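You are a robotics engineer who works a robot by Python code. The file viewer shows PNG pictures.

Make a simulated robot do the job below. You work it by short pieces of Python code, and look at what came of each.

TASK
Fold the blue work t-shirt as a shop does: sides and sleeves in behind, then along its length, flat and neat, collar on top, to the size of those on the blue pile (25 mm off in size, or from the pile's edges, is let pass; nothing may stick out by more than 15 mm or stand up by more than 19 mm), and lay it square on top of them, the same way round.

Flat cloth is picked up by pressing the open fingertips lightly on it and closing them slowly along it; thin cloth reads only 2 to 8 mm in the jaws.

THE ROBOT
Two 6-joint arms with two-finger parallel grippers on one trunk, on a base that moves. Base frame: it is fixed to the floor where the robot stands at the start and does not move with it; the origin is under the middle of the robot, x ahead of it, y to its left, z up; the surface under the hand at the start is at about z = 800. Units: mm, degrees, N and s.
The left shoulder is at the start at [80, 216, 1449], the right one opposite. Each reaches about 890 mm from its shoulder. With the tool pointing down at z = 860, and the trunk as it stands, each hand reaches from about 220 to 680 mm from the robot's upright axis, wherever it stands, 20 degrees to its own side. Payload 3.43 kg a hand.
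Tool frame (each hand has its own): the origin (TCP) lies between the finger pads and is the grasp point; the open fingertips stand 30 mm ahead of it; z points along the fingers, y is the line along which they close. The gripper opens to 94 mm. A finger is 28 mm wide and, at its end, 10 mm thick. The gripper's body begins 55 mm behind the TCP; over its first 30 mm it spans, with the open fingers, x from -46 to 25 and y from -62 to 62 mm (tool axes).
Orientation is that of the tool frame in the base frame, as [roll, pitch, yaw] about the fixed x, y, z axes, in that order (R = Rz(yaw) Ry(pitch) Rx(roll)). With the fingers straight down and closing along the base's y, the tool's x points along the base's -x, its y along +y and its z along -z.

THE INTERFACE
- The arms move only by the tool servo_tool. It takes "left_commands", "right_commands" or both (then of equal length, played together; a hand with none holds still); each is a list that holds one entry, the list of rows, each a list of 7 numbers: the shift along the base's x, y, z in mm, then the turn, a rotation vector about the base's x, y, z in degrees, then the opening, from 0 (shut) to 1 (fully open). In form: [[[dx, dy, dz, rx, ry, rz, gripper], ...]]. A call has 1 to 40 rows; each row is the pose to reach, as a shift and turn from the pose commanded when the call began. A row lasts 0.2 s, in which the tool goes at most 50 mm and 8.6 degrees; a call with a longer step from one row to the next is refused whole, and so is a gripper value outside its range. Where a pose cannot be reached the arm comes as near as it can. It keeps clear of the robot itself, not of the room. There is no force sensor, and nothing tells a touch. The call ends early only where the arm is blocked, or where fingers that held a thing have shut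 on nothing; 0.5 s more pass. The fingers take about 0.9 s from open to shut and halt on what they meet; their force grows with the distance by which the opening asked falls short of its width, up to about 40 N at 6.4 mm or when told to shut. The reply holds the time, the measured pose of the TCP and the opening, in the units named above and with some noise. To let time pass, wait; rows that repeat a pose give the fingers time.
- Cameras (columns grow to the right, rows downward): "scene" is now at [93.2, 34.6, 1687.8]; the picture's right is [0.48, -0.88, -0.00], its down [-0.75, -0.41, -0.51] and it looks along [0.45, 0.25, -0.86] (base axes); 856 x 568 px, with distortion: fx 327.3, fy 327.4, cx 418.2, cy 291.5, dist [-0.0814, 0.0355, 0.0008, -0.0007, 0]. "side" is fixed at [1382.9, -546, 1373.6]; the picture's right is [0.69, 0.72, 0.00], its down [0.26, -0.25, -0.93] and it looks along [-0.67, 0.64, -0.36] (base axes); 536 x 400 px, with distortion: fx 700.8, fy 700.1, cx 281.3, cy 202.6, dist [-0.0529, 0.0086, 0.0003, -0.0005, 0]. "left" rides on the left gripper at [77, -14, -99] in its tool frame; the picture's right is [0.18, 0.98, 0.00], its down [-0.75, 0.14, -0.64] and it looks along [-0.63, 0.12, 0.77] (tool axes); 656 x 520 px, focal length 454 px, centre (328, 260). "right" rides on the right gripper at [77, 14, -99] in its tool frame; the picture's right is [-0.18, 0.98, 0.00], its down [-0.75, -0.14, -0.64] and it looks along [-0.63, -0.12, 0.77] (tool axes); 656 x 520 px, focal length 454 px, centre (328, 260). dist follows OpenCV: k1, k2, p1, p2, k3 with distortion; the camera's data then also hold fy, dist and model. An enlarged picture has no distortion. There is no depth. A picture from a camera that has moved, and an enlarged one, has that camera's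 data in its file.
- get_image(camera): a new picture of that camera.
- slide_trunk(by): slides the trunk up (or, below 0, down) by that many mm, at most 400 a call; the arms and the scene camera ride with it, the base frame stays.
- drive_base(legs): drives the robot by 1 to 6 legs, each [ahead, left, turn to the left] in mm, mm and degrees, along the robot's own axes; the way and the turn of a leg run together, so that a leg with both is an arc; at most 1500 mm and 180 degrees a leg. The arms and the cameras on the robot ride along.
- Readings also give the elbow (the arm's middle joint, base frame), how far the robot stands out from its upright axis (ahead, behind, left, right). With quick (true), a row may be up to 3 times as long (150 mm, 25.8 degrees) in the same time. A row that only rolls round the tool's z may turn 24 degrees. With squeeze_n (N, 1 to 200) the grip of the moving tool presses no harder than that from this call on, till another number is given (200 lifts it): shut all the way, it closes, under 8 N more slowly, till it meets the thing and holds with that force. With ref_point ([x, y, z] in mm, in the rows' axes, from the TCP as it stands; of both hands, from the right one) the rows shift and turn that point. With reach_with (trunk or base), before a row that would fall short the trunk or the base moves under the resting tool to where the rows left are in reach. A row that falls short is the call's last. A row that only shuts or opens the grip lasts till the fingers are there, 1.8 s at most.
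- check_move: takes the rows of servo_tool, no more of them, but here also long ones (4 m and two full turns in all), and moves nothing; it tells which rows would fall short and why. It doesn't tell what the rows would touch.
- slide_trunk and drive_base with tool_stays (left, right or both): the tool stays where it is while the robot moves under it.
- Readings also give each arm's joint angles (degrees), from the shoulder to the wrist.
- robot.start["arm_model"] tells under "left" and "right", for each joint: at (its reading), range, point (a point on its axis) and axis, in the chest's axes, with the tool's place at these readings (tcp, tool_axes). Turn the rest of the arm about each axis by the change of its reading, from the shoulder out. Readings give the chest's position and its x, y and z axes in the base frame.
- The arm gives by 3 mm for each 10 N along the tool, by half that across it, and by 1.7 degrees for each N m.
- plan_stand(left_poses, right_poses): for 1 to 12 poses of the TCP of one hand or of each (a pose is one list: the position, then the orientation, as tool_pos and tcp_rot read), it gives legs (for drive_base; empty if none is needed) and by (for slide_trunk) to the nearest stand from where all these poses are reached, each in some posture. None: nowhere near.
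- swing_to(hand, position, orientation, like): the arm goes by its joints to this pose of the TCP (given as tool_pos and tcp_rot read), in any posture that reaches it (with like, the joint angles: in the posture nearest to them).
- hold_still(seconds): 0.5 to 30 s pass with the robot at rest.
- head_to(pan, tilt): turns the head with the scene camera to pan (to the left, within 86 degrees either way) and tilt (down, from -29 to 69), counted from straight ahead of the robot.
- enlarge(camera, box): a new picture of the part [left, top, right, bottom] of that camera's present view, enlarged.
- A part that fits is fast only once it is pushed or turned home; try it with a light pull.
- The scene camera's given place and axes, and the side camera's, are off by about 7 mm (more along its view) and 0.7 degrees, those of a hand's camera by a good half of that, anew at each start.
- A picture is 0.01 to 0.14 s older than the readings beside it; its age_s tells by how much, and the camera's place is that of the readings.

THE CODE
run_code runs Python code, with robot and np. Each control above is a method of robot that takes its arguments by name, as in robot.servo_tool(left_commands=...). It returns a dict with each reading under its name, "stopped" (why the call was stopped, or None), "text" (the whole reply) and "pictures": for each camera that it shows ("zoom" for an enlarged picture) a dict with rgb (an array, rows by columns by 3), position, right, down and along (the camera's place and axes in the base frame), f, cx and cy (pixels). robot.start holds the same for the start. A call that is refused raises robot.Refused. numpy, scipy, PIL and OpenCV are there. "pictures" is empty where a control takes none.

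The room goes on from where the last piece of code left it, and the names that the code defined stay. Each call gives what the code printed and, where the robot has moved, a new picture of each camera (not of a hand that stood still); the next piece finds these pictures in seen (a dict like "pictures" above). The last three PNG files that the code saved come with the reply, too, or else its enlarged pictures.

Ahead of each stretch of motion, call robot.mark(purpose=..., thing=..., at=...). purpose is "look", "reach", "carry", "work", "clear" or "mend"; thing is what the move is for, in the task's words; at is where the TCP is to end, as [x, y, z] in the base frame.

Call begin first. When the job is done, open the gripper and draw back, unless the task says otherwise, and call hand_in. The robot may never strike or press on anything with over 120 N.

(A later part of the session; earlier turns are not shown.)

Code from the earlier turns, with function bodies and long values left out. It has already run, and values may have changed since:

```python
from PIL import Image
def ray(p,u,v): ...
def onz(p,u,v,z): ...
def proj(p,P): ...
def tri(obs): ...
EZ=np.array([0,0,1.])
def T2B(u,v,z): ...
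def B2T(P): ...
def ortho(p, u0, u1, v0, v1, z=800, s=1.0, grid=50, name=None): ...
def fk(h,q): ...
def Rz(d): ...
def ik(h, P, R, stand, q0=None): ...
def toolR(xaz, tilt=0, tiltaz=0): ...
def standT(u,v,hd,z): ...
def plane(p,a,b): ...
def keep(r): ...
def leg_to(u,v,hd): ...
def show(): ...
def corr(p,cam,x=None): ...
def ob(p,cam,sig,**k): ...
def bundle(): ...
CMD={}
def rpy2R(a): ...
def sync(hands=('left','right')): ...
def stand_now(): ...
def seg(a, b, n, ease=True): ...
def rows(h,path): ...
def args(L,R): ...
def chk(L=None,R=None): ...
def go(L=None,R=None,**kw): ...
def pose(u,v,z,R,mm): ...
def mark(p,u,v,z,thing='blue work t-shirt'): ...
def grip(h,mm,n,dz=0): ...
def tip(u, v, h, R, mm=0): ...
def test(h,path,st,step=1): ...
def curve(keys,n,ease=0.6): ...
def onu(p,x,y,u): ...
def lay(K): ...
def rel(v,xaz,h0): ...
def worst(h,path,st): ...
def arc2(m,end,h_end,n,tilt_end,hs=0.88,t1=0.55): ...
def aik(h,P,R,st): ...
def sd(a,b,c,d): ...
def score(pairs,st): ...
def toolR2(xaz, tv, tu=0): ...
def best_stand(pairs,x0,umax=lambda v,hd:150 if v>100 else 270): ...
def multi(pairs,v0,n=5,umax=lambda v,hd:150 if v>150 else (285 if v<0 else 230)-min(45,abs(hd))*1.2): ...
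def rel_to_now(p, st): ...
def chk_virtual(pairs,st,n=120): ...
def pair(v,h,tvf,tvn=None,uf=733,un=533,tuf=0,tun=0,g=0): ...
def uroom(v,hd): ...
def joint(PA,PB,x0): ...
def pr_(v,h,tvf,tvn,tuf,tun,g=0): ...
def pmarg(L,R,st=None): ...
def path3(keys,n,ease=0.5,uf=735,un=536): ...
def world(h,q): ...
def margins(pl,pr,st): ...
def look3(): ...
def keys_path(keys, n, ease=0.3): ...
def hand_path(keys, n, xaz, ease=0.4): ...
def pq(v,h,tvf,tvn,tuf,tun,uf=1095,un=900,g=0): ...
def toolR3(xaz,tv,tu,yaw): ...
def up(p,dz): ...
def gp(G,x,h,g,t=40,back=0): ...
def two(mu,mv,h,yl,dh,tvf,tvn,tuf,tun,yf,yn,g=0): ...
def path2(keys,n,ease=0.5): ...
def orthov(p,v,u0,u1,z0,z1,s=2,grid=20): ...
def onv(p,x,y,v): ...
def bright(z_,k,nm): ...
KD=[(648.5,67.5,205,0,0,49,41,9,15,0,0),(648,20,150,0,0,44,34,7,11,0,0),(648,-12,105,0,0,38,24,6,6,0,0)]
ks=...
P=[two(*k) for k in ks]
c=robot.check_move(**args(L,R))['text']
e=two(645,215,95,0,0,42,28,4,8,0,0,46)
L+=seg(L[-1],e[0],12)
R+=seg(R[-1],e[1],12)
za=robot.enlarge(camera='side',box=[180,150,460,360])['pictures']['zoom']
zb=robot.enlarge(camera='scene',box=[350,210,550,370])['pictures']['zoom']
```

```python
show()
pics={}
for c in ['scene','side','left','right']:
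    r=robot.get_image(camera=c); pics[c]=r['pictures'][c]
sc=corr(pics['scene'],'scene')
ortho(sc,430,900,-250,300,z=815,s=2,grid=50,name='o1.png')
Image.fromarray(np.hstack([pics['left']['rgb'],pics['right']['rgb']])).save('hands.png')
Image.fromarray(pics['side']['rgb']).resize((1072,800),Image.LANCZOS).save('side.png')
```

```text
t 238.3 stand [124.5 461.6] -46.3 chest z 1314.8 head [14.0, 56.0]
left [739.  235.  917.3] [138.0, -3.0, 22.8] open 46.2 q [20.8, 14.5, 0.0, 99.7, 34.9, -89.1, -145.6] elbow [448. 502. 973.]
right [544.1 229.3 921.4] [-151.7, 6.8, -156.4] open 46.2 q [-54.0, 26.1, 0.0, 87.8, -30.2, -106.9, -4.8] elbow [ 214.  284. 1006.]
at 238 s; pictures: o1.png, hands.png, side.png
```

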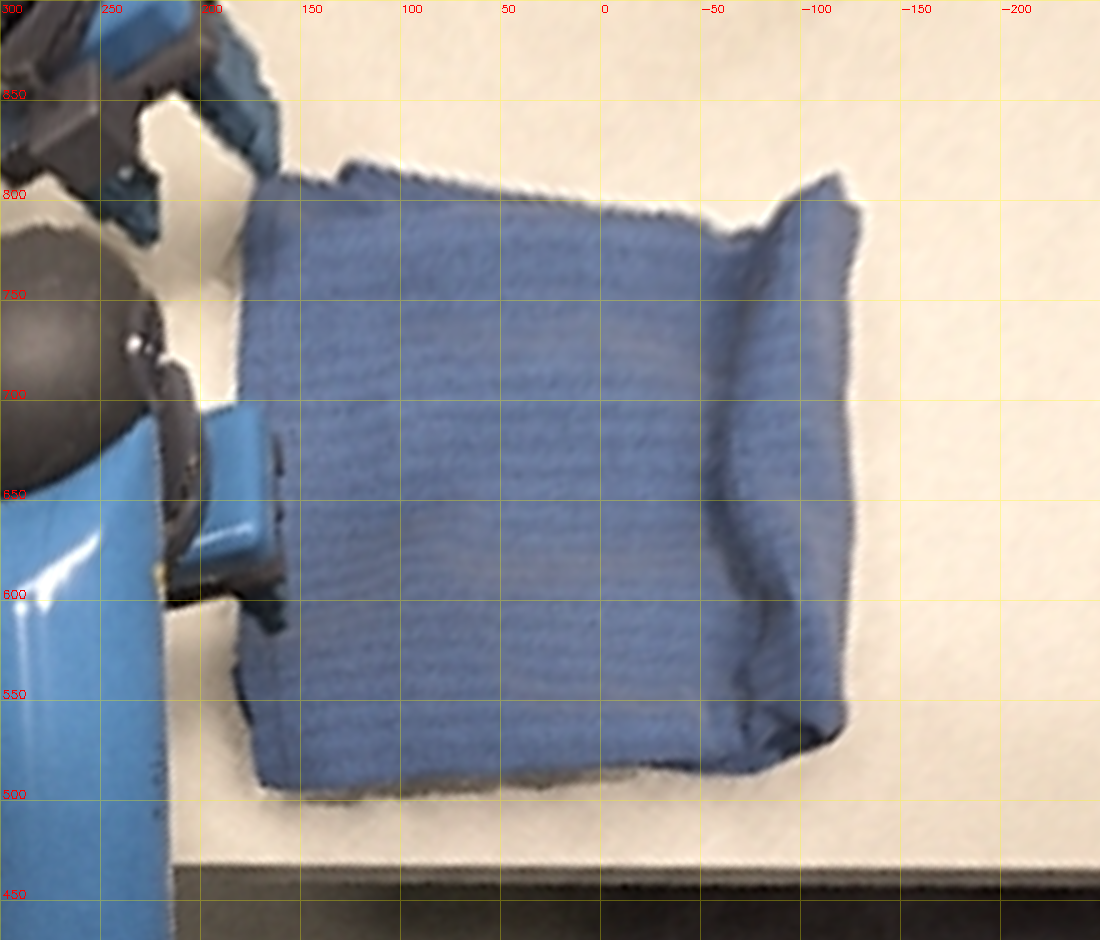

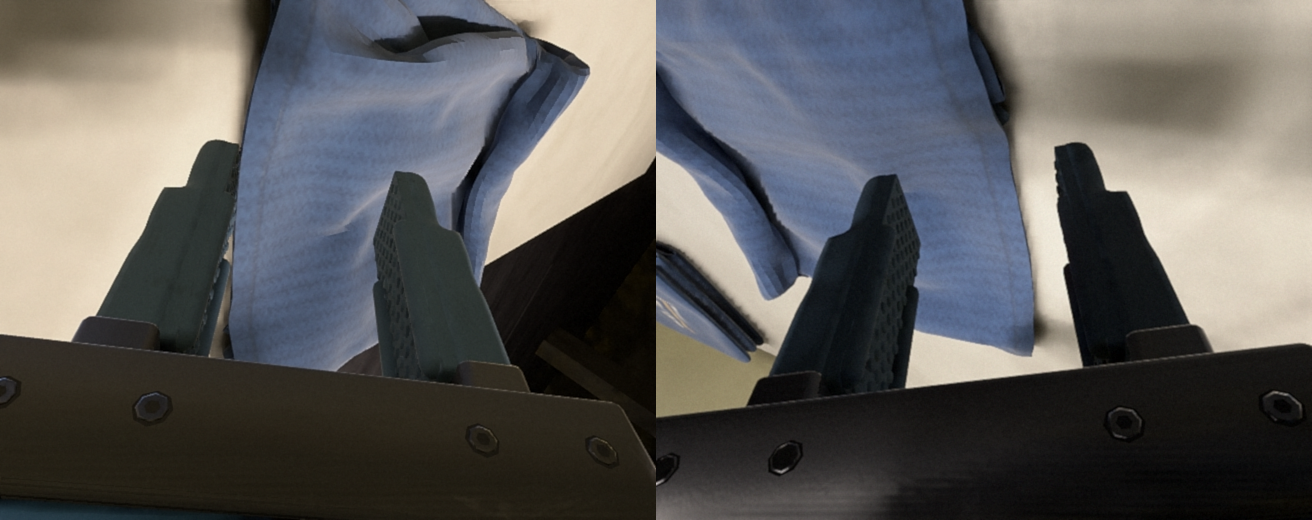

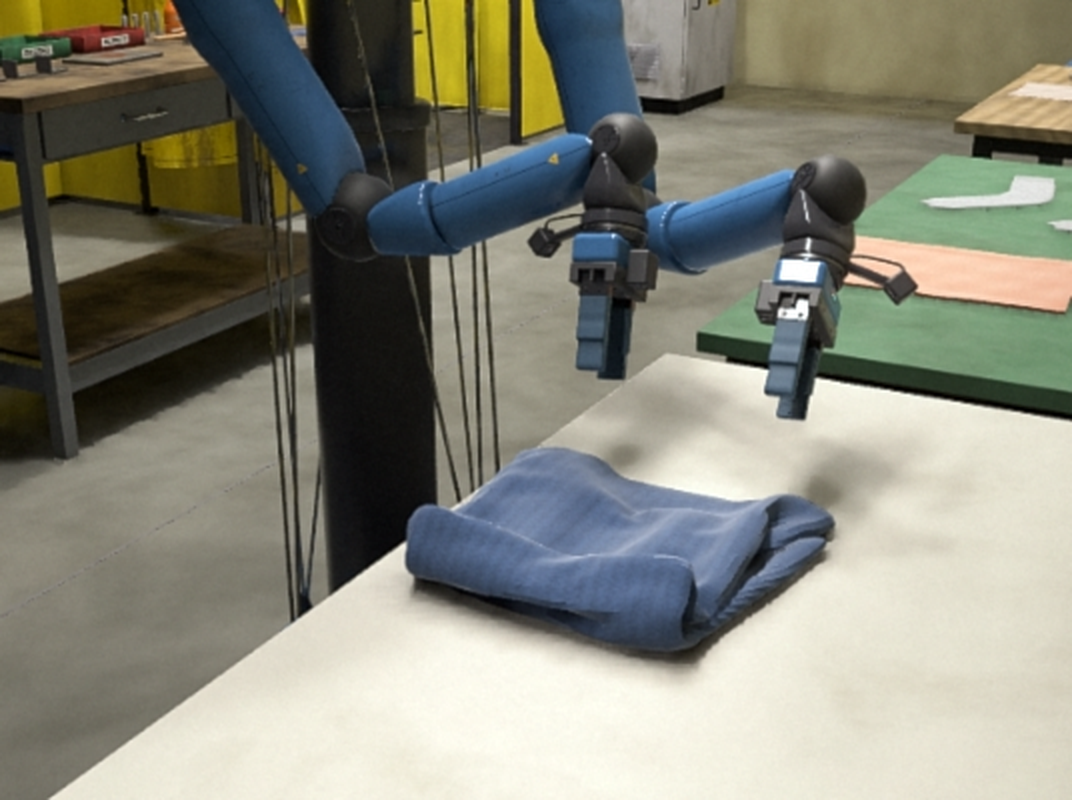

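```python
z=robot.enlarge(camera='side',box=[195,205,435,345])['pictures']['zoom']; bright(z,1.4,'a.png'); zs=z
z=robot.enlarge(camera='left',box=[180,0,656,380])['pictures']['zoom']; bright(z,1.6,'b.png'); zl=z
z=robot.enlarge(camera='right',box=[0,0,476,380])['pictures']['zoom']; bright(z,1.6,'c.png'); zr=z
print(zs['rgb'].shape,zl['rgb'].shape)
```

```text
(396, 536, 3) (520, 656, 3)
at 238 s; pictures: a.png, b.png, c.png
```

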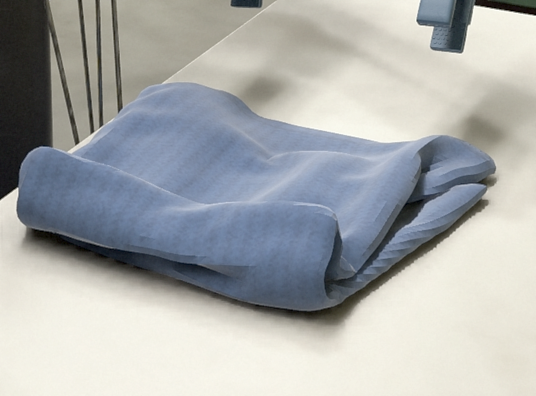

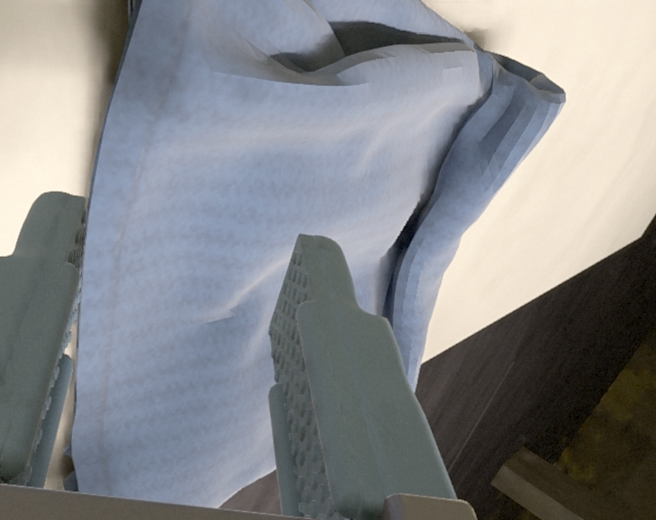

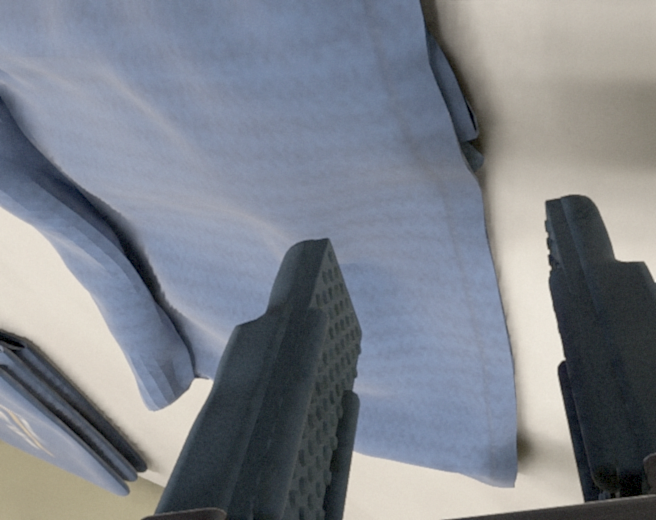

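```python
L_=corr(pics['left'],'left'); R_=corr(pics['right'],'right'); S_=corr(pics['side'],'side')
ZL=corr(zl,'left'); ZR=corr(zr,'right'); ZS=corr(zs,'side')
a=ortho(L_,460,860,0,260,z=825,s=2,grid=20); b=ortho(R_,460,860,0,260,z=825,s=2,grid=20); c=ortho(sc,460,860,0,260,z=825,s=2,grid=20)
im=np.hstack([a,b,c]); im=np.clip(255*(im/255.)**(1/1.4),0,255).astype(np.uint8); Image.fromarray(im).save('a.png')
# far hem corner: right zoom (515,486), side zoom (496,170)
P,e=tri([(ZR,515,486),(ZS,496,168)]); print('far hem corner',B2T(P).round(),e)
P,e=tri([(ZR,478,135),(ZL,68,450)]); print('peep',B2T(P).round(),e)
for h in (805,815,825,835):
    print(h,B2T(onz(ZR,478,135,h)).round(),B2T(onz(ZR,430,35,h)).round(),B2T(onz(ZR,484,162,h)).round())
```

```text
far hem corner [812. 169. 813.] [2.4, 2.4]
peep [574. 175. 800.] [0.5, 0.5]
805 [570. 179. 805.] [535. 166. 805.] [581. 179. 805.]
815 [564. 184. 815.] [531. 173. 815.] [575. 185. 815.]
825 [558. 190. 825.] [527. 179. 825.] [568. 190. 825.]
835 [552. 195. 835.] [522. 185. 835.] [561. 196. 835.]
at 238 s; pictures: a.png
```

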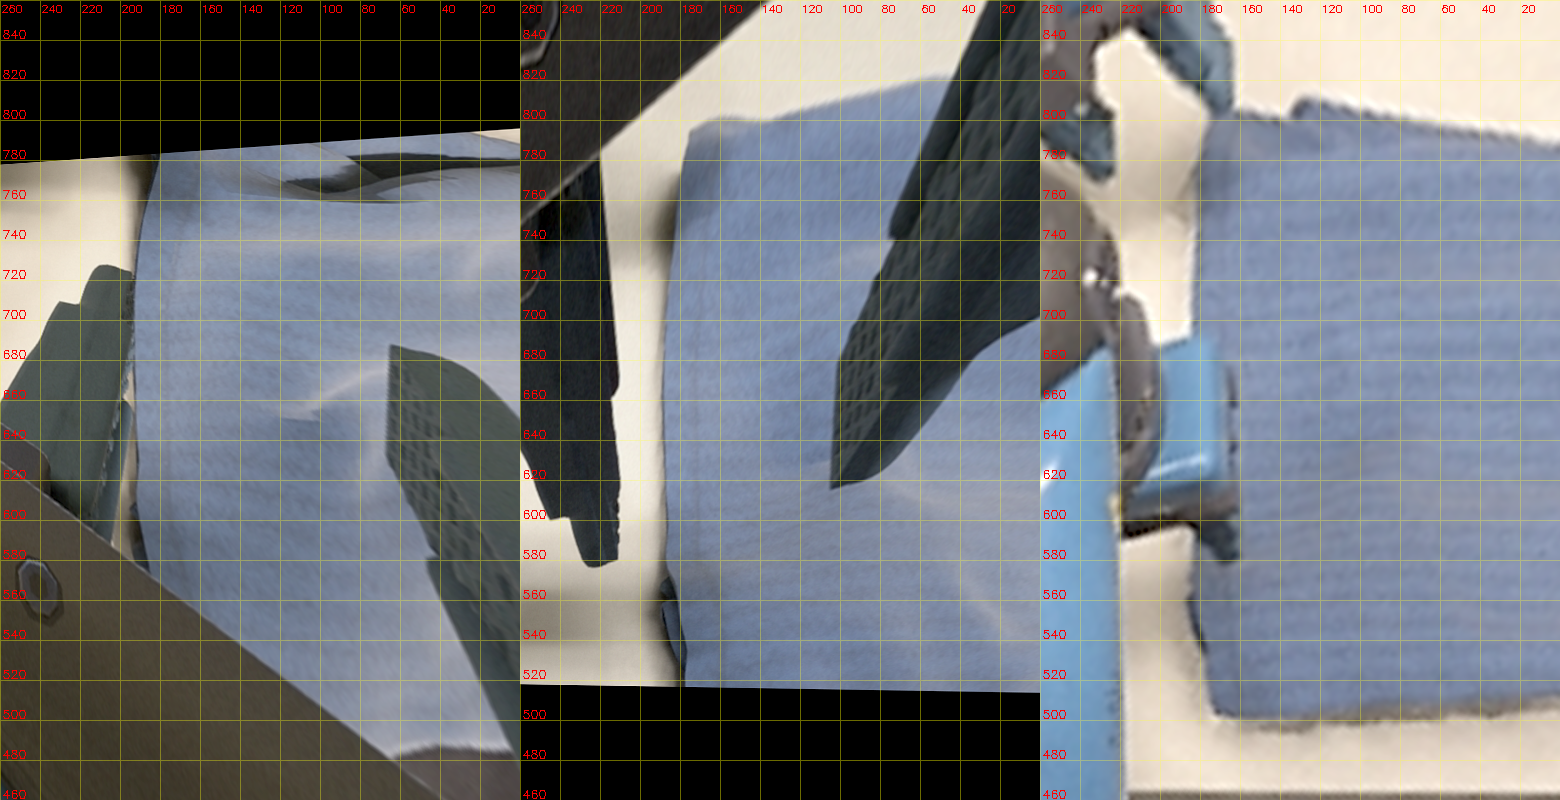

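```python
st=stand_now()
for tvn in (28,35,42,50):
  for tun in (0,8,15):
    for v,h in ((205,35),(160,20)):
        pl,pr=pair(v,h,48,tvn,772,528,4,tun,46)
        print(tvn,tun,v,score([(pl,pr)],st),end=' | ')
    print()
```

```text
28 0 205 (18.3, 'rin', 0) | 28 0 160 (43.7, 'rin', 0) | 
28 8 205 (16.8, 'rin', 0) | 28 8 160 (43.8, 'rin', 0) | 
28 15 205 (16.3, 'rin', 0) | 28 15 160 (45.1, 'rin', 0) | 
35 0 205 (4.8, 'rin', 0) | 35 0 160 (29.9, 'rin', 0) | 
35 8 205 (2.4, 'rin', 0) | 35 8 160 (29.2, 'rin', 0) | 
35 15 205 (1.4, 'rin', 0) | 35 15 160 (29.9, 'rin', 0) | 
42 0 205 (-7.5, 'rin', 0) | 42 0 160 (17.3, 'rin', 0) | 
42 8 205 (-10.6, 'rin', 0) | 42 8 160 (15.9, 'rin', 0) | 
42 15 205 (-12.0, 'rin', 0) | 42 15 160 (16.1, 'rin', 0) | 
50 0 205 (-19.8, 'rin', 0) | 50 0 160 (4.6, 'arms', 0) | 
50 8 205 (-23.5, 'rin', 0) | 50 8 160 (2.5, 'rin', 0) | 
50 15 205 (-25.4, 'rin', 0) | 50 15 160 (2.2, 'rin', 0) |
at 238 s; pictures: none, as the robot has not moved
```

```python
pl=tip(770,206,33,toolR2(0,48,3),46); pr=tip(528,201,38,toolR2(180,31,3),46)
L=seg(CMD['left'],pl,6); R=seg(CMD['right'],pr,6)
print(pmarg(L,R)); t=robot.check_move(**args(L,R))['text']; print(t)
mark('mend',528,170,850)
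r=go(L,R,squeeze_n=200)
zl=robot.enlarge(camera='left',box=[130,0,606,380])['pictures']['zoom']; bright(zl,1.7,'b.png')
zr=robot.enlarge(camera='right',box=[50,0,526,380])['pictures']['zoom']; bright(zr,1.7,'c.png')
zs=robot.enlarge(camera='side',box=[235,185,435,335])['pictures']['zoom']; bright(zs,1.4,'a.png')
```

```text
(12.6, 'rin', 0)
every row is in reach
left err [-0.2  0.2 -0.7] 0.4 open 46.2
right err [-0.6  0.6 -0.9] 0.1 open 46.2
at 240 s; pictures: scene, right, left, side, b.png, c.png, a.png
```

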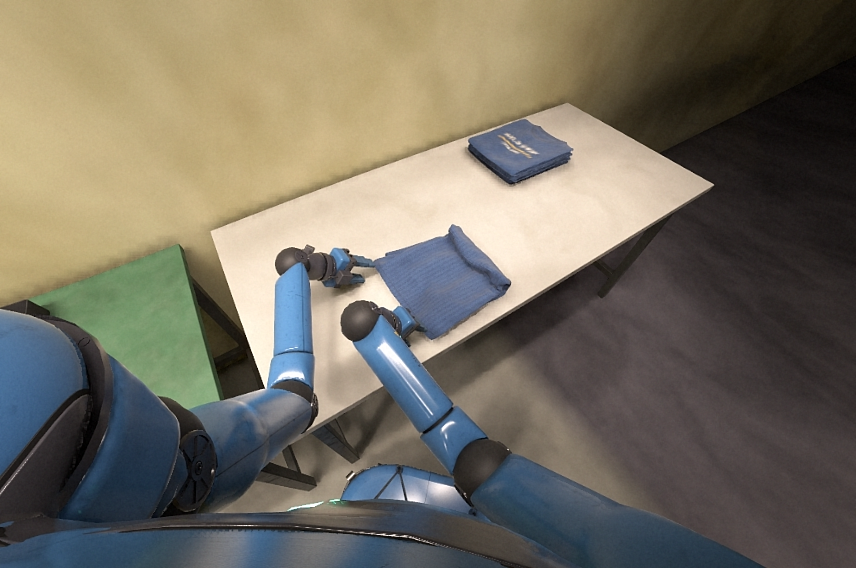

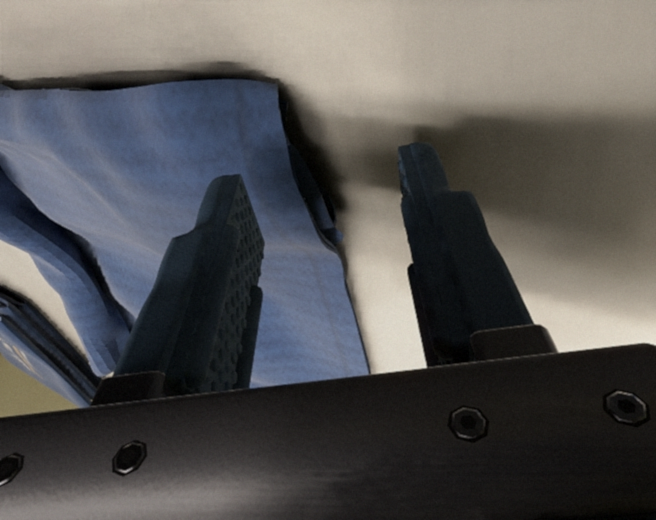

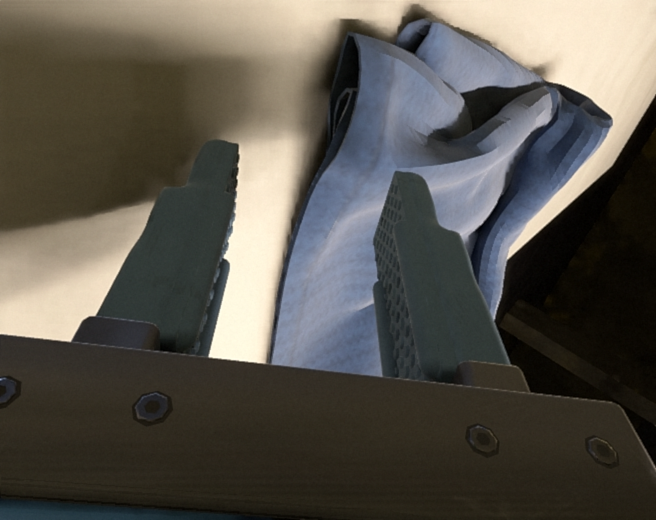

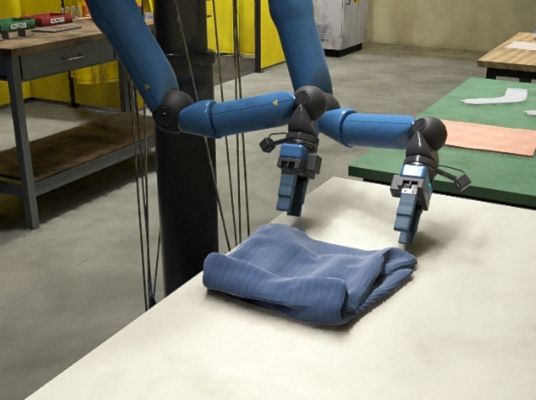

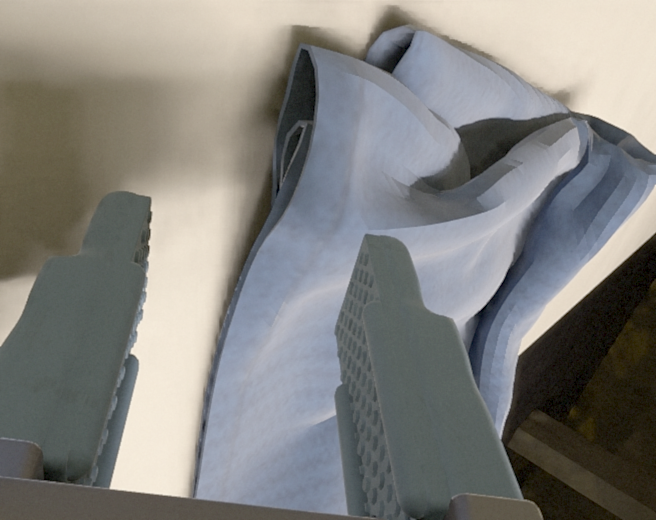

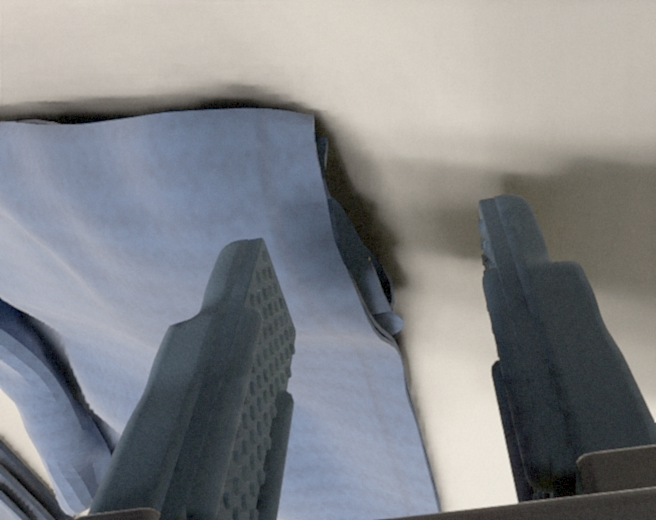

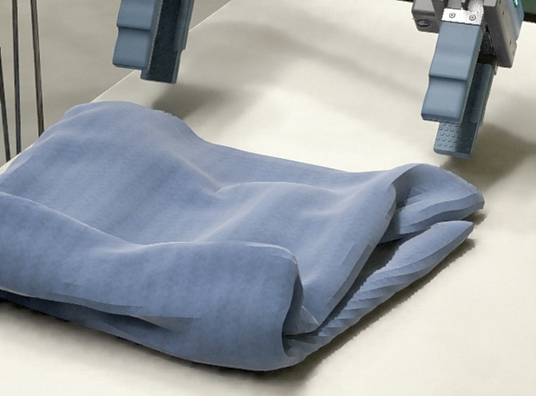

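```python
zl2=robot.enlarge(camera='left',box=[270,0,470,200])['pictures']['zoom']; bright(zl2,2.2,'b.png')
zr2=robot.enlarge(camera='right',box=[200,60,420,280])['pictures']['zoom']; bright(zr2,2.4,'c.png')
R2_=corr(seen['right'],'right'); L2_=corr(seen['left'],'left'); S2=corr(seen['side'],'side'); sc2=corr(seen['scene'],'scene')
ZS2=corr(zs,'side')
# near hem corner
o,d=ray(R2_,277,82)
for h in (810,820,830,840,850):
    P=onz(R2_,277,82,h); print(h,B2T(P).round(),proj(ZS2,P).round(),proj(sc2,P).round(1))
zc=robot.enlarge(camera='scene',box=[370,230,490,350])['pictures']['zoom']; bright(zc,1.3,'a.png'); ZC=corr(zc,'scene')
for h in (810,820,830,840,850):
    P=onz(R2_,277,82,h); print(h,proj(ZC,P).round(1))
```

```text
810 [506. 169. 810.] [ 99. 123.] [431.4 340.7]
820 [501. 178. 820.] [ 99. 106.] [429.7 342.1]
830 [496. 186. 830.] [98. 89.] [428.  343.5]
840 [491. 195. 840.] [98. 73.] [426.2 345. ]
850 [486. 204. 850.] [98. 56.] [424.3 346.5]
810 [433.5 523.2]
820 [425.6 529.7]
830 [417.5 536.5]
840 [409.1 543.4]
850 [400.4 550.7]
at 240 s; pictures: b.png, c.png, a.png
```

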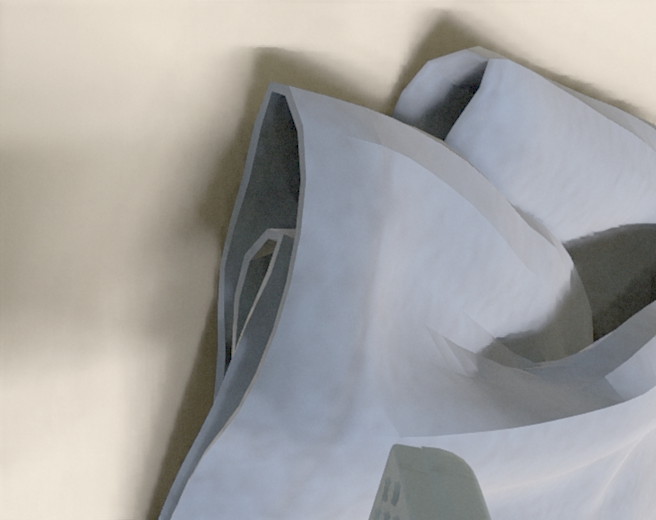

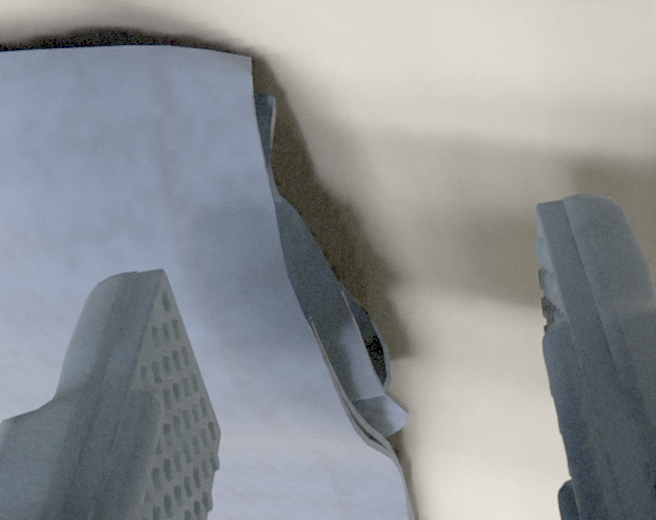

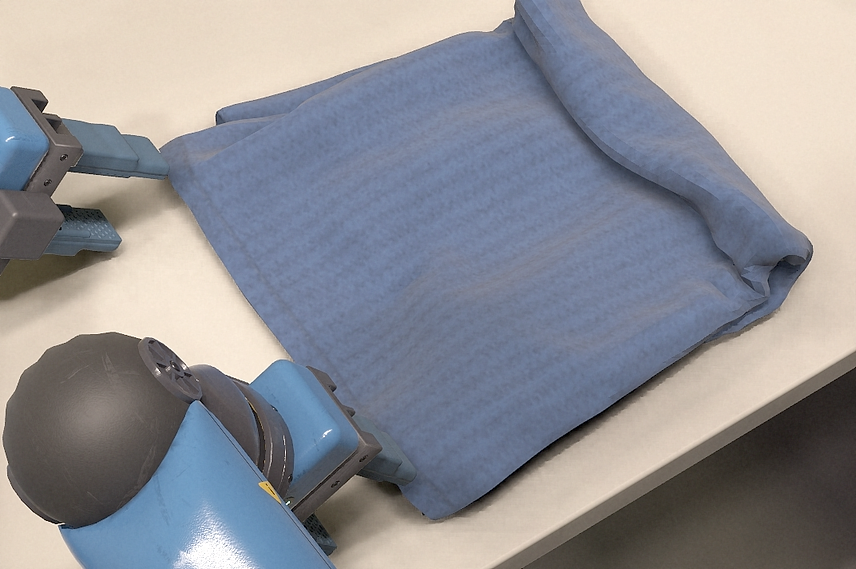

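```python
zr3=robot.enlarge(camera='right',box=[262,150,382,270])['pictures']['zoom']; bright(zr3,3.0,'c.png')
zr4=robot.enlarge(camera='right',box=[225,55,345,175])['pictures']['zoom']; bright(zr4,3.0,'b.png')
ZL2=corr(zl2,'left')
for nm,o in (('far hem corner',[(ZL2,272,85),(ZC,163,150),(ZS2,484,200)]),('far shoulder',[(ZL2,470,48),(ZC,218,110),(ZS2,473,224)])):
    P,e=tri(o); print(nm,B2T(P).round(),e)
for q in ((218,300),(215,400),(232,345),(270,230),(300,130),(297,250),(245,400),(160,518)):
    print(q,[B2T(onv(ZL2,*q,v)).round() for v in (170,178)],B2T(onz(ZL2,*q,802)).round())
```

```text
far hem corner [810. 170. 811.] [1.6, 1.5, 0.7]
far shoulder [816. 126. 814.] [2.0, 2.4, 1.0]
(218, 300) [array([ 790., -107.,  806.]), array([ 796., -100.,  812.])] [777. 165. 802.]
(215, 400) [array([ 776., -102.,  809.]), array([783., -95., 815.])] [759. 160. 802.]
(232, 345) [array([ 785., -105.,  810.]), array([791., -99., 816.])] [768. 159. 802.]
(270, 230) [array([ 802., -111.,  813.]), array([ 807., -104.,  819.])] [787. 155. 802.]
(300, 130) [array([ 815., -116.,  814.]), array([ 820., -109.,  820.])] [801. 153. 802.]
(297, 250) [array([ 801., -111.,  818.]), array([ 807., -104.,  824.])] [783. 146. 802.]
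(245, 400) [array([ 778., -102.,  815.]), array([785., -96., 821.])] [757. 152. 802.]
(160, 518) [array([753., -93., 803.]), array([761., -87., 809.])] [738. 169. 802.]
at 240 s; pictures: c.png, b.png
```

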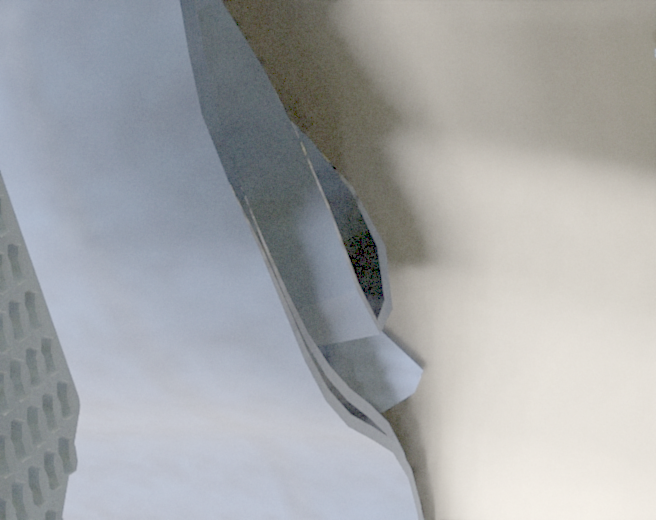

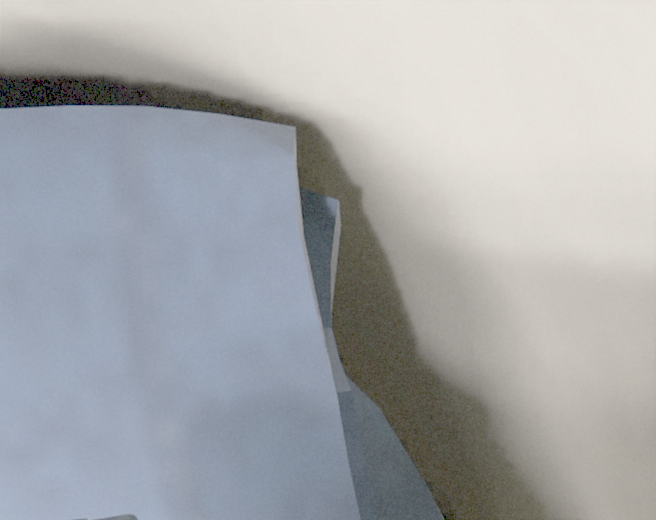

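```python
ZR2=corr(zr2,'right'); print('cam',B2T(R2_['position']).round(), 'left cam',B2T(L2_['position']).round())
# hem edge in the scene zoom as a sheet of rays; intersect with right-camera rays
hemC=np.array([(163,150),(170,180),(200,232),(240,290),(290,355),(350,432),(400,488),(423,515)],float)
def match(cam,q,cam2,poly,hs=np.arange(800,860,0.5)):
    best=None
    for h in hs:
        P=onz(cam,*q,h); p=proj(cam2,P)
        d=min(np.linalg.norm(p-(a+np.clip(np.dot(p-a,b-a)/np.dot(b-a,b-a),0,1)*(b-a))) for a,b in zip(poly[:-1],poly[1:]))
        if best is None or d<best[0]: best=(round(float(d),1),B2T(P).round())
    return best
for q in ((252,58),(258,120),(275,200),(285,270),(310,330),(350,420),(385,448),(408,515)):
    print(q,match(ZR2,q,ZC,hemC),[onv(ZR2,*q,v).round() for v in (172,180)])
print('flap loop',[onv(ZR2,*q,172).round() for q in ((275,97),(272,165))])
print('under',[B2T(onz(ZR2,*q,806)).round() for q in ((277,197),(340,285),(390,385),(407,412))])
for q in ((218,300),(215,400),(232,345),(270,230),(300,130),(297,250),(245,400),(160,518)):
    print(q,[onv(ZL2,*q,v).round() for v in (170,178)])
```

```text
cam [445. 278. 936.] left cam [839. 311. 915.]
(252, 58) (11.4, array([505., 172., 813.])) [array([505., 172., 813.]), array([500., 180., 823.])]
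(258, 120) (0.0, array([513., 174., 818.])) [array([514., 172., 816.]), array([508., 180., 825.])]
(275, 200) (0.2, array([524., 176., 821.])) [array([527., 172., 817.]), array([521., 180., 826.])]
(285, 270) (0.3, array([533., 178., 826.])) [array([539., 172., 819.]), array([532., 180., 828.])]
(310, 330) (0.2, array([545., 179., 825.])) [array([553., 172., 817.]), array([545., 180., 826.])]
(350, 420) (0.2, array([567., 181., 822.])) [array([578., 172., 812.]), array([568., 180., 822.])]
(385, 448) (0.1, array([585., 178., 811.])) [array([593., 172., 804.]), array([581., 180., 814.])]
(408, 515) (0.1, array([606., 178., 809.])) [array([615., 172., 801.]), array([602., 180., 812.])]
flap loop [array([512., 172., 810.]), array([521., 172., 815.])]
under [array([533., 163., 806.]), array([550., 172., 806.]), array([572., 178., 806.]), array([578., 181., 806.])]
(218, 300) [array([779., 170., 806.]), array([782., 178., 812.])]
(215, 400) [array([764., 170., 809.]), array([768., 178., 815.])]
(232, 345) [array([774., 170., 810.]), array([777., 178., 816.])]
(270, 230) [array([792., 170., 813.]), array([794., 178., 819.])]
(300, 130) [array([806., 170., 814.]), array([808., 178., 820.])]
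(297, 250) [array([791., 170., 818.]), array([793., 178., 824.])]
(245, 400) [array([766., 170., 815.]), array([771., 178., 821.])]
(160, 518) [array([739., 170., 803.]), array([745., 178., 809.])]
at 240 s; pictures: none, as the robot has not moved
```

```python
L=hand_path([(770,206,33,48,3,46),(770,176,26,50,0,46),(770,160,25.6,50,0,46),(770,137,25.6,50,0,46)],9,0)
R=hand_path([(528,201,38,31,3,46),(521,176,25,37,0,46),(520,160,24,41,0,46),(520,141,24.3,43,0,46)],9,180)
print(pmarg(L,R)); t=robot.check_move(**args(L,R))['text']; print(t)
if 'every row' in t:
    mark('mend',520,161,847)
    r=go(L,R)
    zl=robot.enlarge(camera='left',box=[130,0,606,380])['pictures']['zoom']; bright(zl,2.0,'b.png')
    zr=robot.enlarge(camera='right',box=[150,20,526,320])['pictures']['zoom']; bright(zr,2.2,'c.png')
```

```text
(14.5, 'rin', 0)
every row is in reach
left err [-0.3  0.2 -0.7] 0.4 open 46.2
right err [-0.2  0.2 -1.1] 0.2 open 46.2
at 242 s; pictures: scene, right, left, side, b.png, c.png
```

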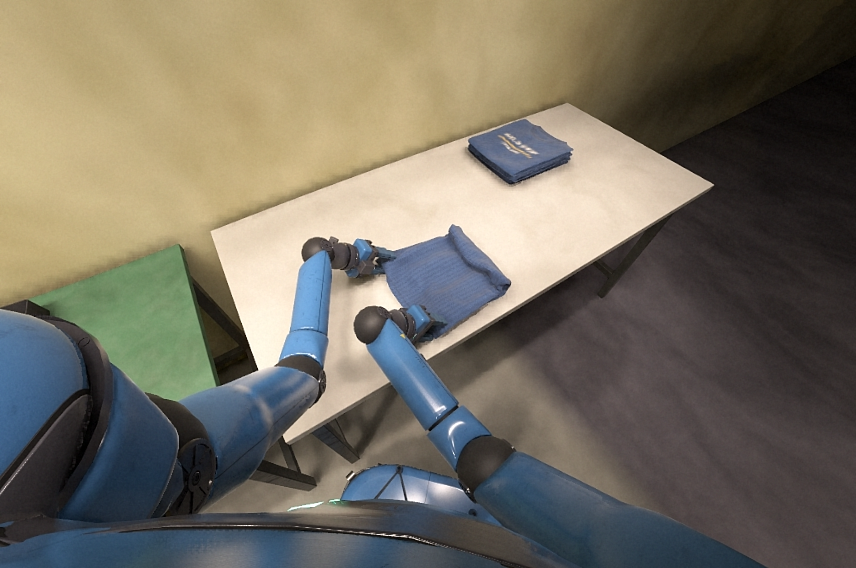

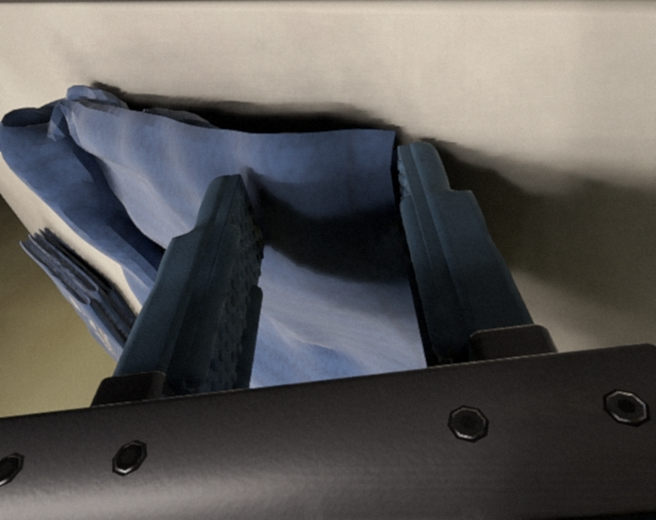

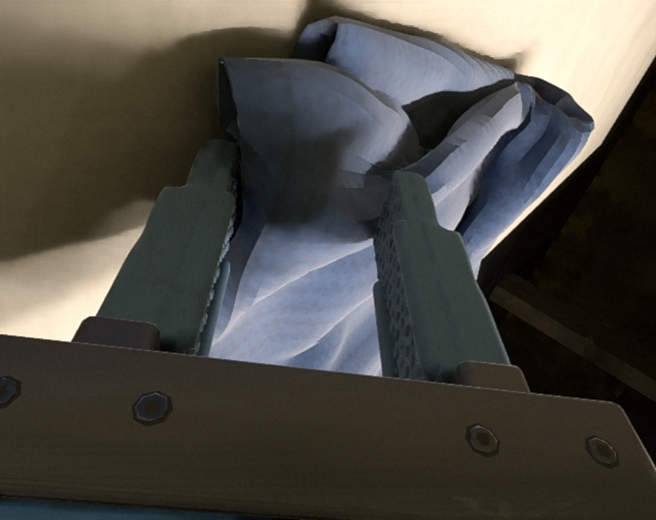

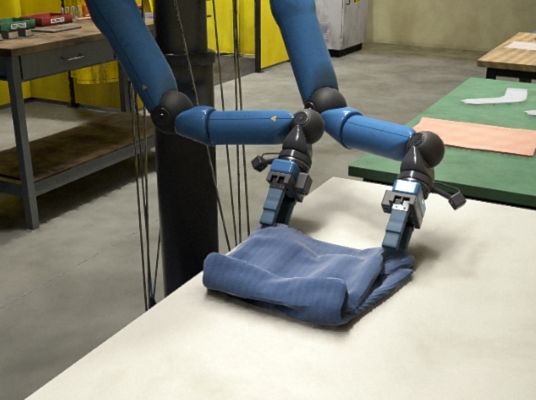

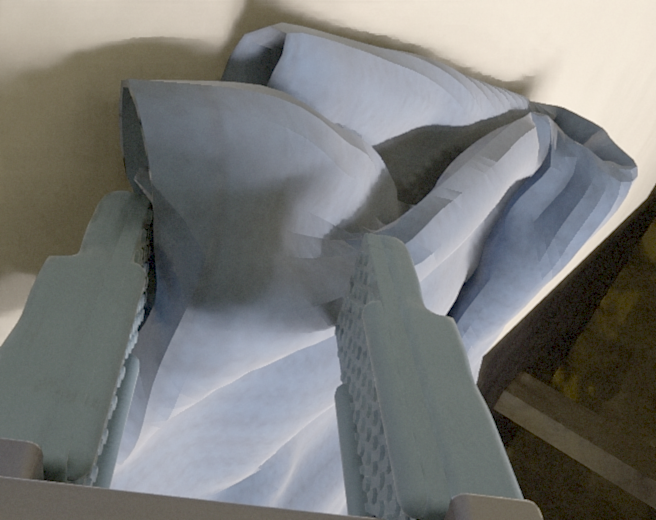

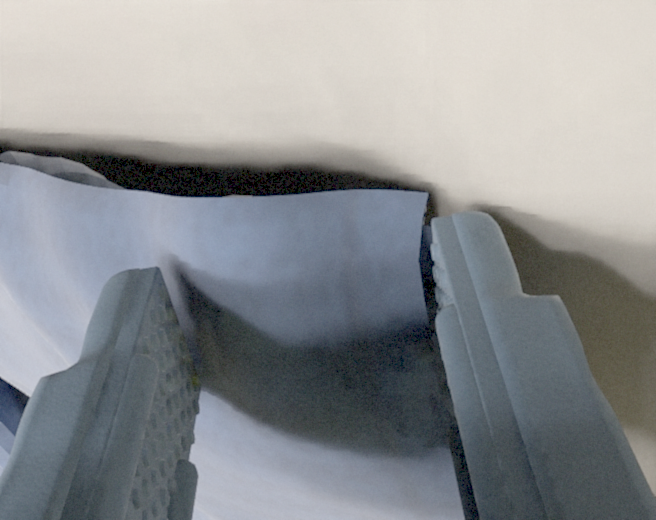

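```python
def close_on(h,mm,n,still,end_gap=4,dz=0):
    # still=+1: the finger at tool +y stays ; -1: the one at -y
    a=CMD[h]; w=a[2]*94; out=[]
    for i in range(1,n+1):
        g=w+(mm-w)*i/n
        out.append([a[0]+still*a[1][:,1]*(w-max(g,end_gap))/2+EZ*dz*i/n,a[1],g/94.])
    return out
def low_side(h): return 1 if CMD[h][1][2,1]<0 else -1
print(low_side('left'),low_side('right'))
L=close_on('left',0,9,low_side('left'),5); R=close_on('right',0,9,low_side('right'),5)
L+= [L[-1]]*2; R+=[R[-1]]*2
t=robot.check_move(**args(L,R))['text']; print(t)
mark('mend',520,176,833)
r=go(L,R,squeeze_n=25)
zl=robot.enlarge(camera='left',box=[130,0,606,380])['pictures']['zoom']; bright(zl,2.0,'b.png')
zr=robot.enlarge(camera='right',box=[150,20,526,320])['pictures']['zoom']; bright(zr,2.2,'c.png')
```

```text
-1 1
every row is in reach
left err [-0.4  0.3 -0.4] 0.2 open 5.0
right err [-0.5  0.2  0. ] 0.1 open 7.0
at 248 s; pictures: scene, right, left, side, b.png, c.png
```

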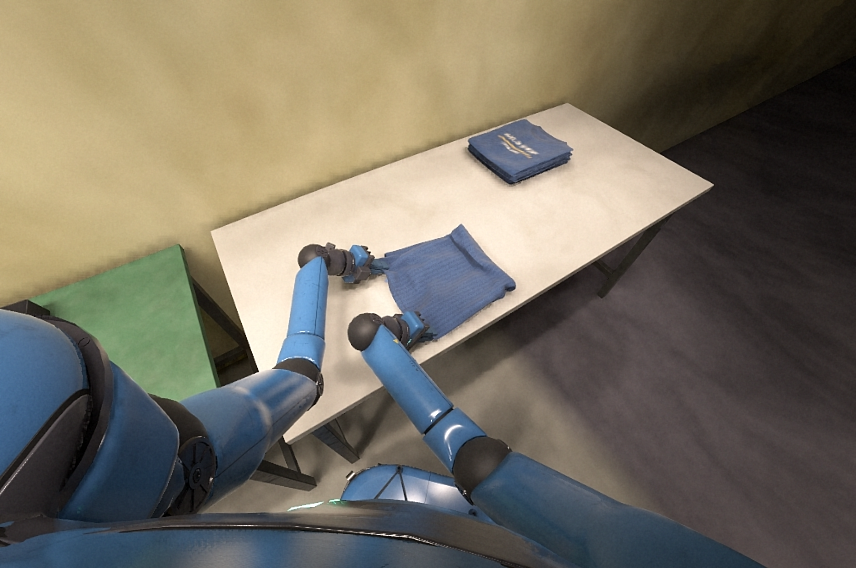

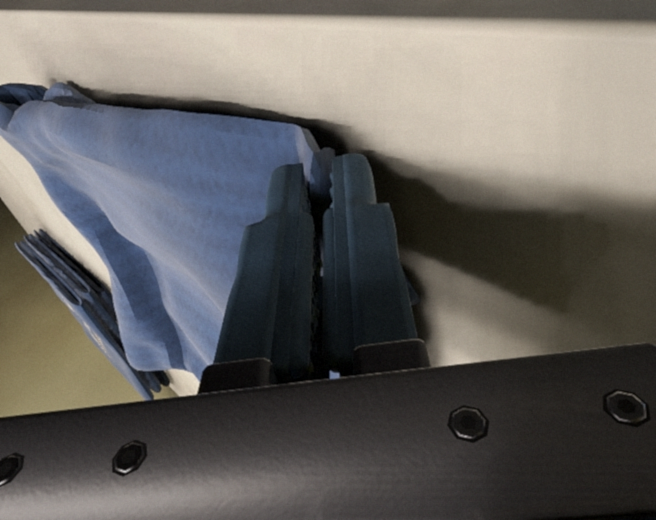

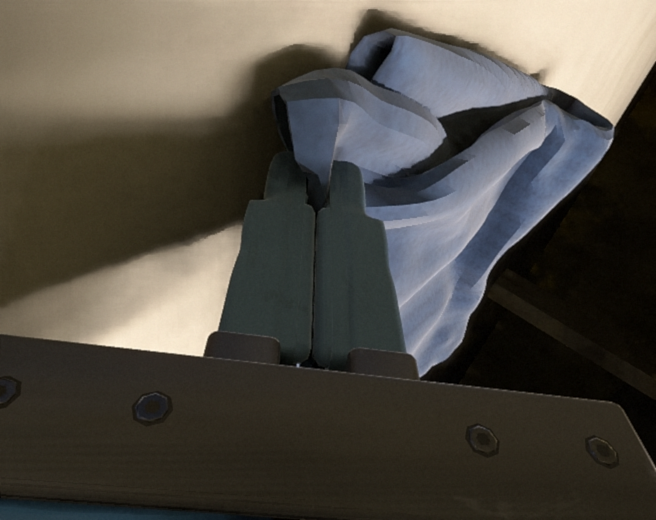

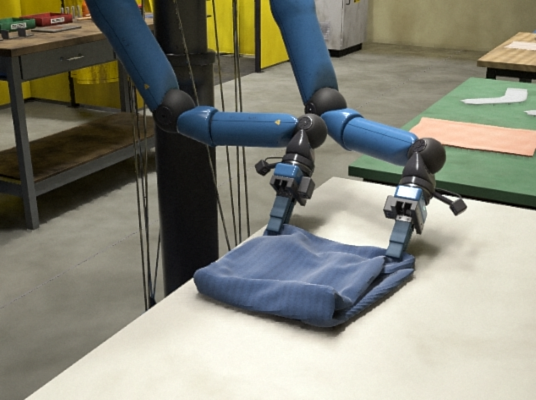

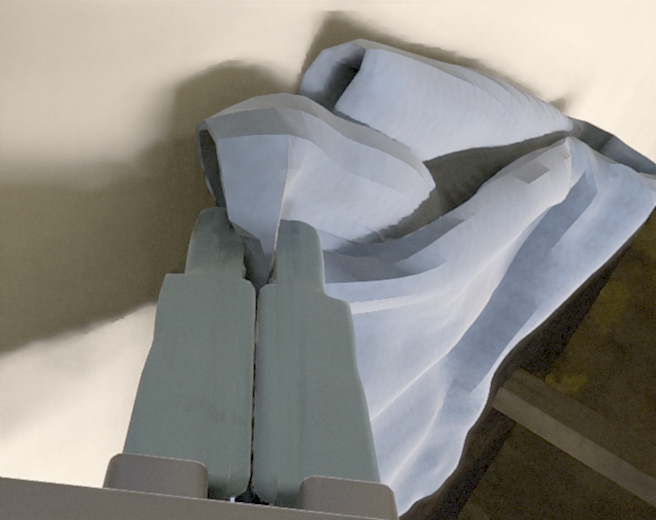

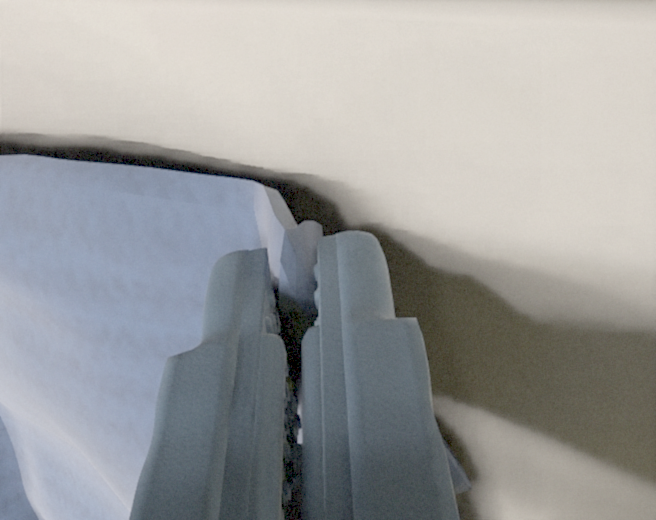

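```python
def tipT(h):
    a=CMD[h]; P=B2T(a[0]+30*a[1][:,2]); return np.array([P[0],P[1],P[2]-801])
print(tipT('left'),tipT('right')); show()
for dv in (400,450,500):
  st=standT(124.5,461.6-dv,-46.3,1314.8)
  for tv in (-10,-20,-30,-40):
    for tuf,tun in ((0,0),(10,10)):
        print(dv,tv,tuf,[score([pair(v,h,tv,tv,771,519,tuf,tun)],st)[:2] for v,h in ((-430,90),(-540,12))])
```

```text
[770.         150.177146     9.89608892] [520.         155.99275088  10.31903362]
t 248.0 stand [124.5 461.6] -46.3 chest z 1314.8 head [14.0, 56.0]
left [769.6 173.4 829.8] [129.9, 0.2, 20.0] open 5.0 q [18.8, 22.6, 0.0, 68.1, 46.6, -70.0, -161.0] elbow [488. 477. 995.]
right [519.5 176.7 833.3] [-136.9, 0.0, -160.1] open 7.0 q [-52.9, 24.0, 0.0, 69.8, -43.2, -97.5, 2.5] elbow [202. 279. 999.]
400 -10 0 [(-103.9, 'lreach'), (-214.2, 'lreach')]
400 -10 10 [(-82.4, 'lreach'), (-195.7, 'lreach')]
400 -20 0 [(-138.2, 'lreach'), (-250.1, 'lreach')]
400 -20 10 [(-117.1, 'lreach'), (-231.7, 'lreach')]
400 -30 0 [(-172.9, 'lreach'), (-286.4, 'lreach')]
400 -30 10 [(-152.1, 'lreach'), (-268.1, 'lreach')]
400 -40 0 [(-206.8, 'lreach'), (-321.9, 'lreach')]
400 -40 10 [(-186.3, 'lreach'), (-303.8, 'lreach')]
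450 -10 0 [(-64.7, 'lreach'), (-173.7, 'lreach')]
450 -10 10 [(-42.1, 'lreach'), (-154.3, 'lreach')]
450 -20 0 [(-98.3, 'lreach'), (-209.0, 'lreach')]
450 -20 10 [(-76.2, 'lreach'), (-189.8, 'lreach')]
450 -30 0 [(-132.4, 'lreach'), (-244.9, 'lreach')]
450 -30 10 [(-110.7, 'lreach'), (-225.9, 'lreach')]
450 -40 0 [(-165.9, 'lreach'), (-280.2, 'lreach')]
450 -40 10 [(-144.6, 'lreach'), (-261.5, 'lreach')]
500 -10 0 [(-27.0, 'lreach'), (-134.3, 'lreach')]
500 -10 10 [(-3.2, 'lreach'), (-113.9, 'lreach')]
500 -20 0 [(-59.6, 'lreach'), (-168.9, 'lreach')]
500 -20 10 [(-36.3, 'lreach'), (-148.8, 'lreach')]
500 -30 0 [(-92.9, 'lreach'), (-204.3, 'lreach')]
500 -30 10 [(-70.2, 'lreach'), (-184.5, 'lreach')]
500 -40 0 [(-126.1, 'lreach'), (-239.4, 'lreach')]
500 -40 10 [(-103.8, 'lreach'), (-219.9, 'lreach')]
at 248 s; pictures: none, as the robot has not moved
```

```python
st=stand_now()
print('now',[(v,score([pair(v,h,tv,tv,771,519,8,0)],st)[:2]) for v,h,tv in ((120,90,40),(0,200,35),(-50,220,35),(-100,230,35),(-100,230,20))])
for v0,tv0,tve in ((-100,25,-20),(-200,15,-20),(-300,5,-20),(-300,5,-35),(-400,-5,-35)):
    P=[pair(v0,min(230,560+v0),tv0,tv0,771,519,8,5),pair(-540,12,tve,tve,771,519,12,8)]
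    print(v0,tv0,tve,multi(P,-50,4,lambda v,hd:150 if v>300 else 265))
```

```text
now [(120, (35.3, 'arms')), (0, (12.6, 'rq6')), (-50, (19.4, 'rq6')), (-100, (13.7, 'lreach')), (-100, (-26.2, 'lreach'))]
-100 25 -20 (array([ 231., -562.,   34., 1295.]), (-24.5, 'arms', 0))
-200 15 -20 (array([  58., -348.,  -20., 1283.]), (-46.5, 'lreach', 1))
-300 5 -20 (array([ 115., -249.,  -43., 1386.]), (-36.6, 'rin', 0))
-300 5 -35 (array([  89., -389.,  -26., 1340.]), (-46.9, 'arms', 0))
-400 -5 -35 (array([ 206., -327.,  -40., 1407.]), (-9.1, 'lreach', 1))
at 248 s; pictures: none, as the robot has not moved
```

```python
import itertools,time
def scan(P,us,vs,hs,zs,top=5):
    res=[]
    for x in itertools.product(us,vs,hs,zs):
        res.append((score(P,standT(*x)),x))
    res.sort(key=lambda r:-r[0][0]); return res[:top]
t0=time.time()
for tve,tuf in ((0,10),(-10,15),(-20,20)):
  for v0,tv0 in ((-250,25),(-350,15)):
    P=[pair(v0,560+v0,tv0,tv0,771,519,8,5),pair(-540,12,tve,tve,771,519,tuf,5)]
    r_=scan(P,(190,230,265),range(-300,0,50),(-60,-50,-40,-30),(1260,1320,1380),2)
    print(tve,v0,r_,round(time.time()-t0))
```

```text
0 -250 [((-74.5, 'rq6', 0), (190, -50, -60, 1380)), ((-89.6, 'rq6', 0), (230, -50, -60, 1380))] 1
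0 -350 [((-21.1, 'rq6', 0), (190, -50, -60, 1380)), ((-28.2, 'rq6', 0), (190, -100, -60, 1380))] 1
-10 -250 [((-74.5, 'rq6', 0), (190, -50, -60, 1380)), ((-89.6, 'rq6', 0), (230, -50, -60, 1380))] 2
-10 -350 [((-28.2, 'rq6', 0), (190, -100, -60, 1380)), ((-33.4, 'rq6', 0), (230, -50, -60, 1380))] 3
-20 -250 [((-74.5, 'rq6', 0), (190, -50, -60, 1380)), ((-89.6, 'rq6', 0), (230, -50, -60, 1380))] 3
-20 -350 [((-34.4, 'lreach', 1), (190, -100, -60, 1380)), ((-40.9, 'rin', 0), (190, -150, -60, 1380))] 4
at 248 s; pictures: none, as the robot has not moved
```

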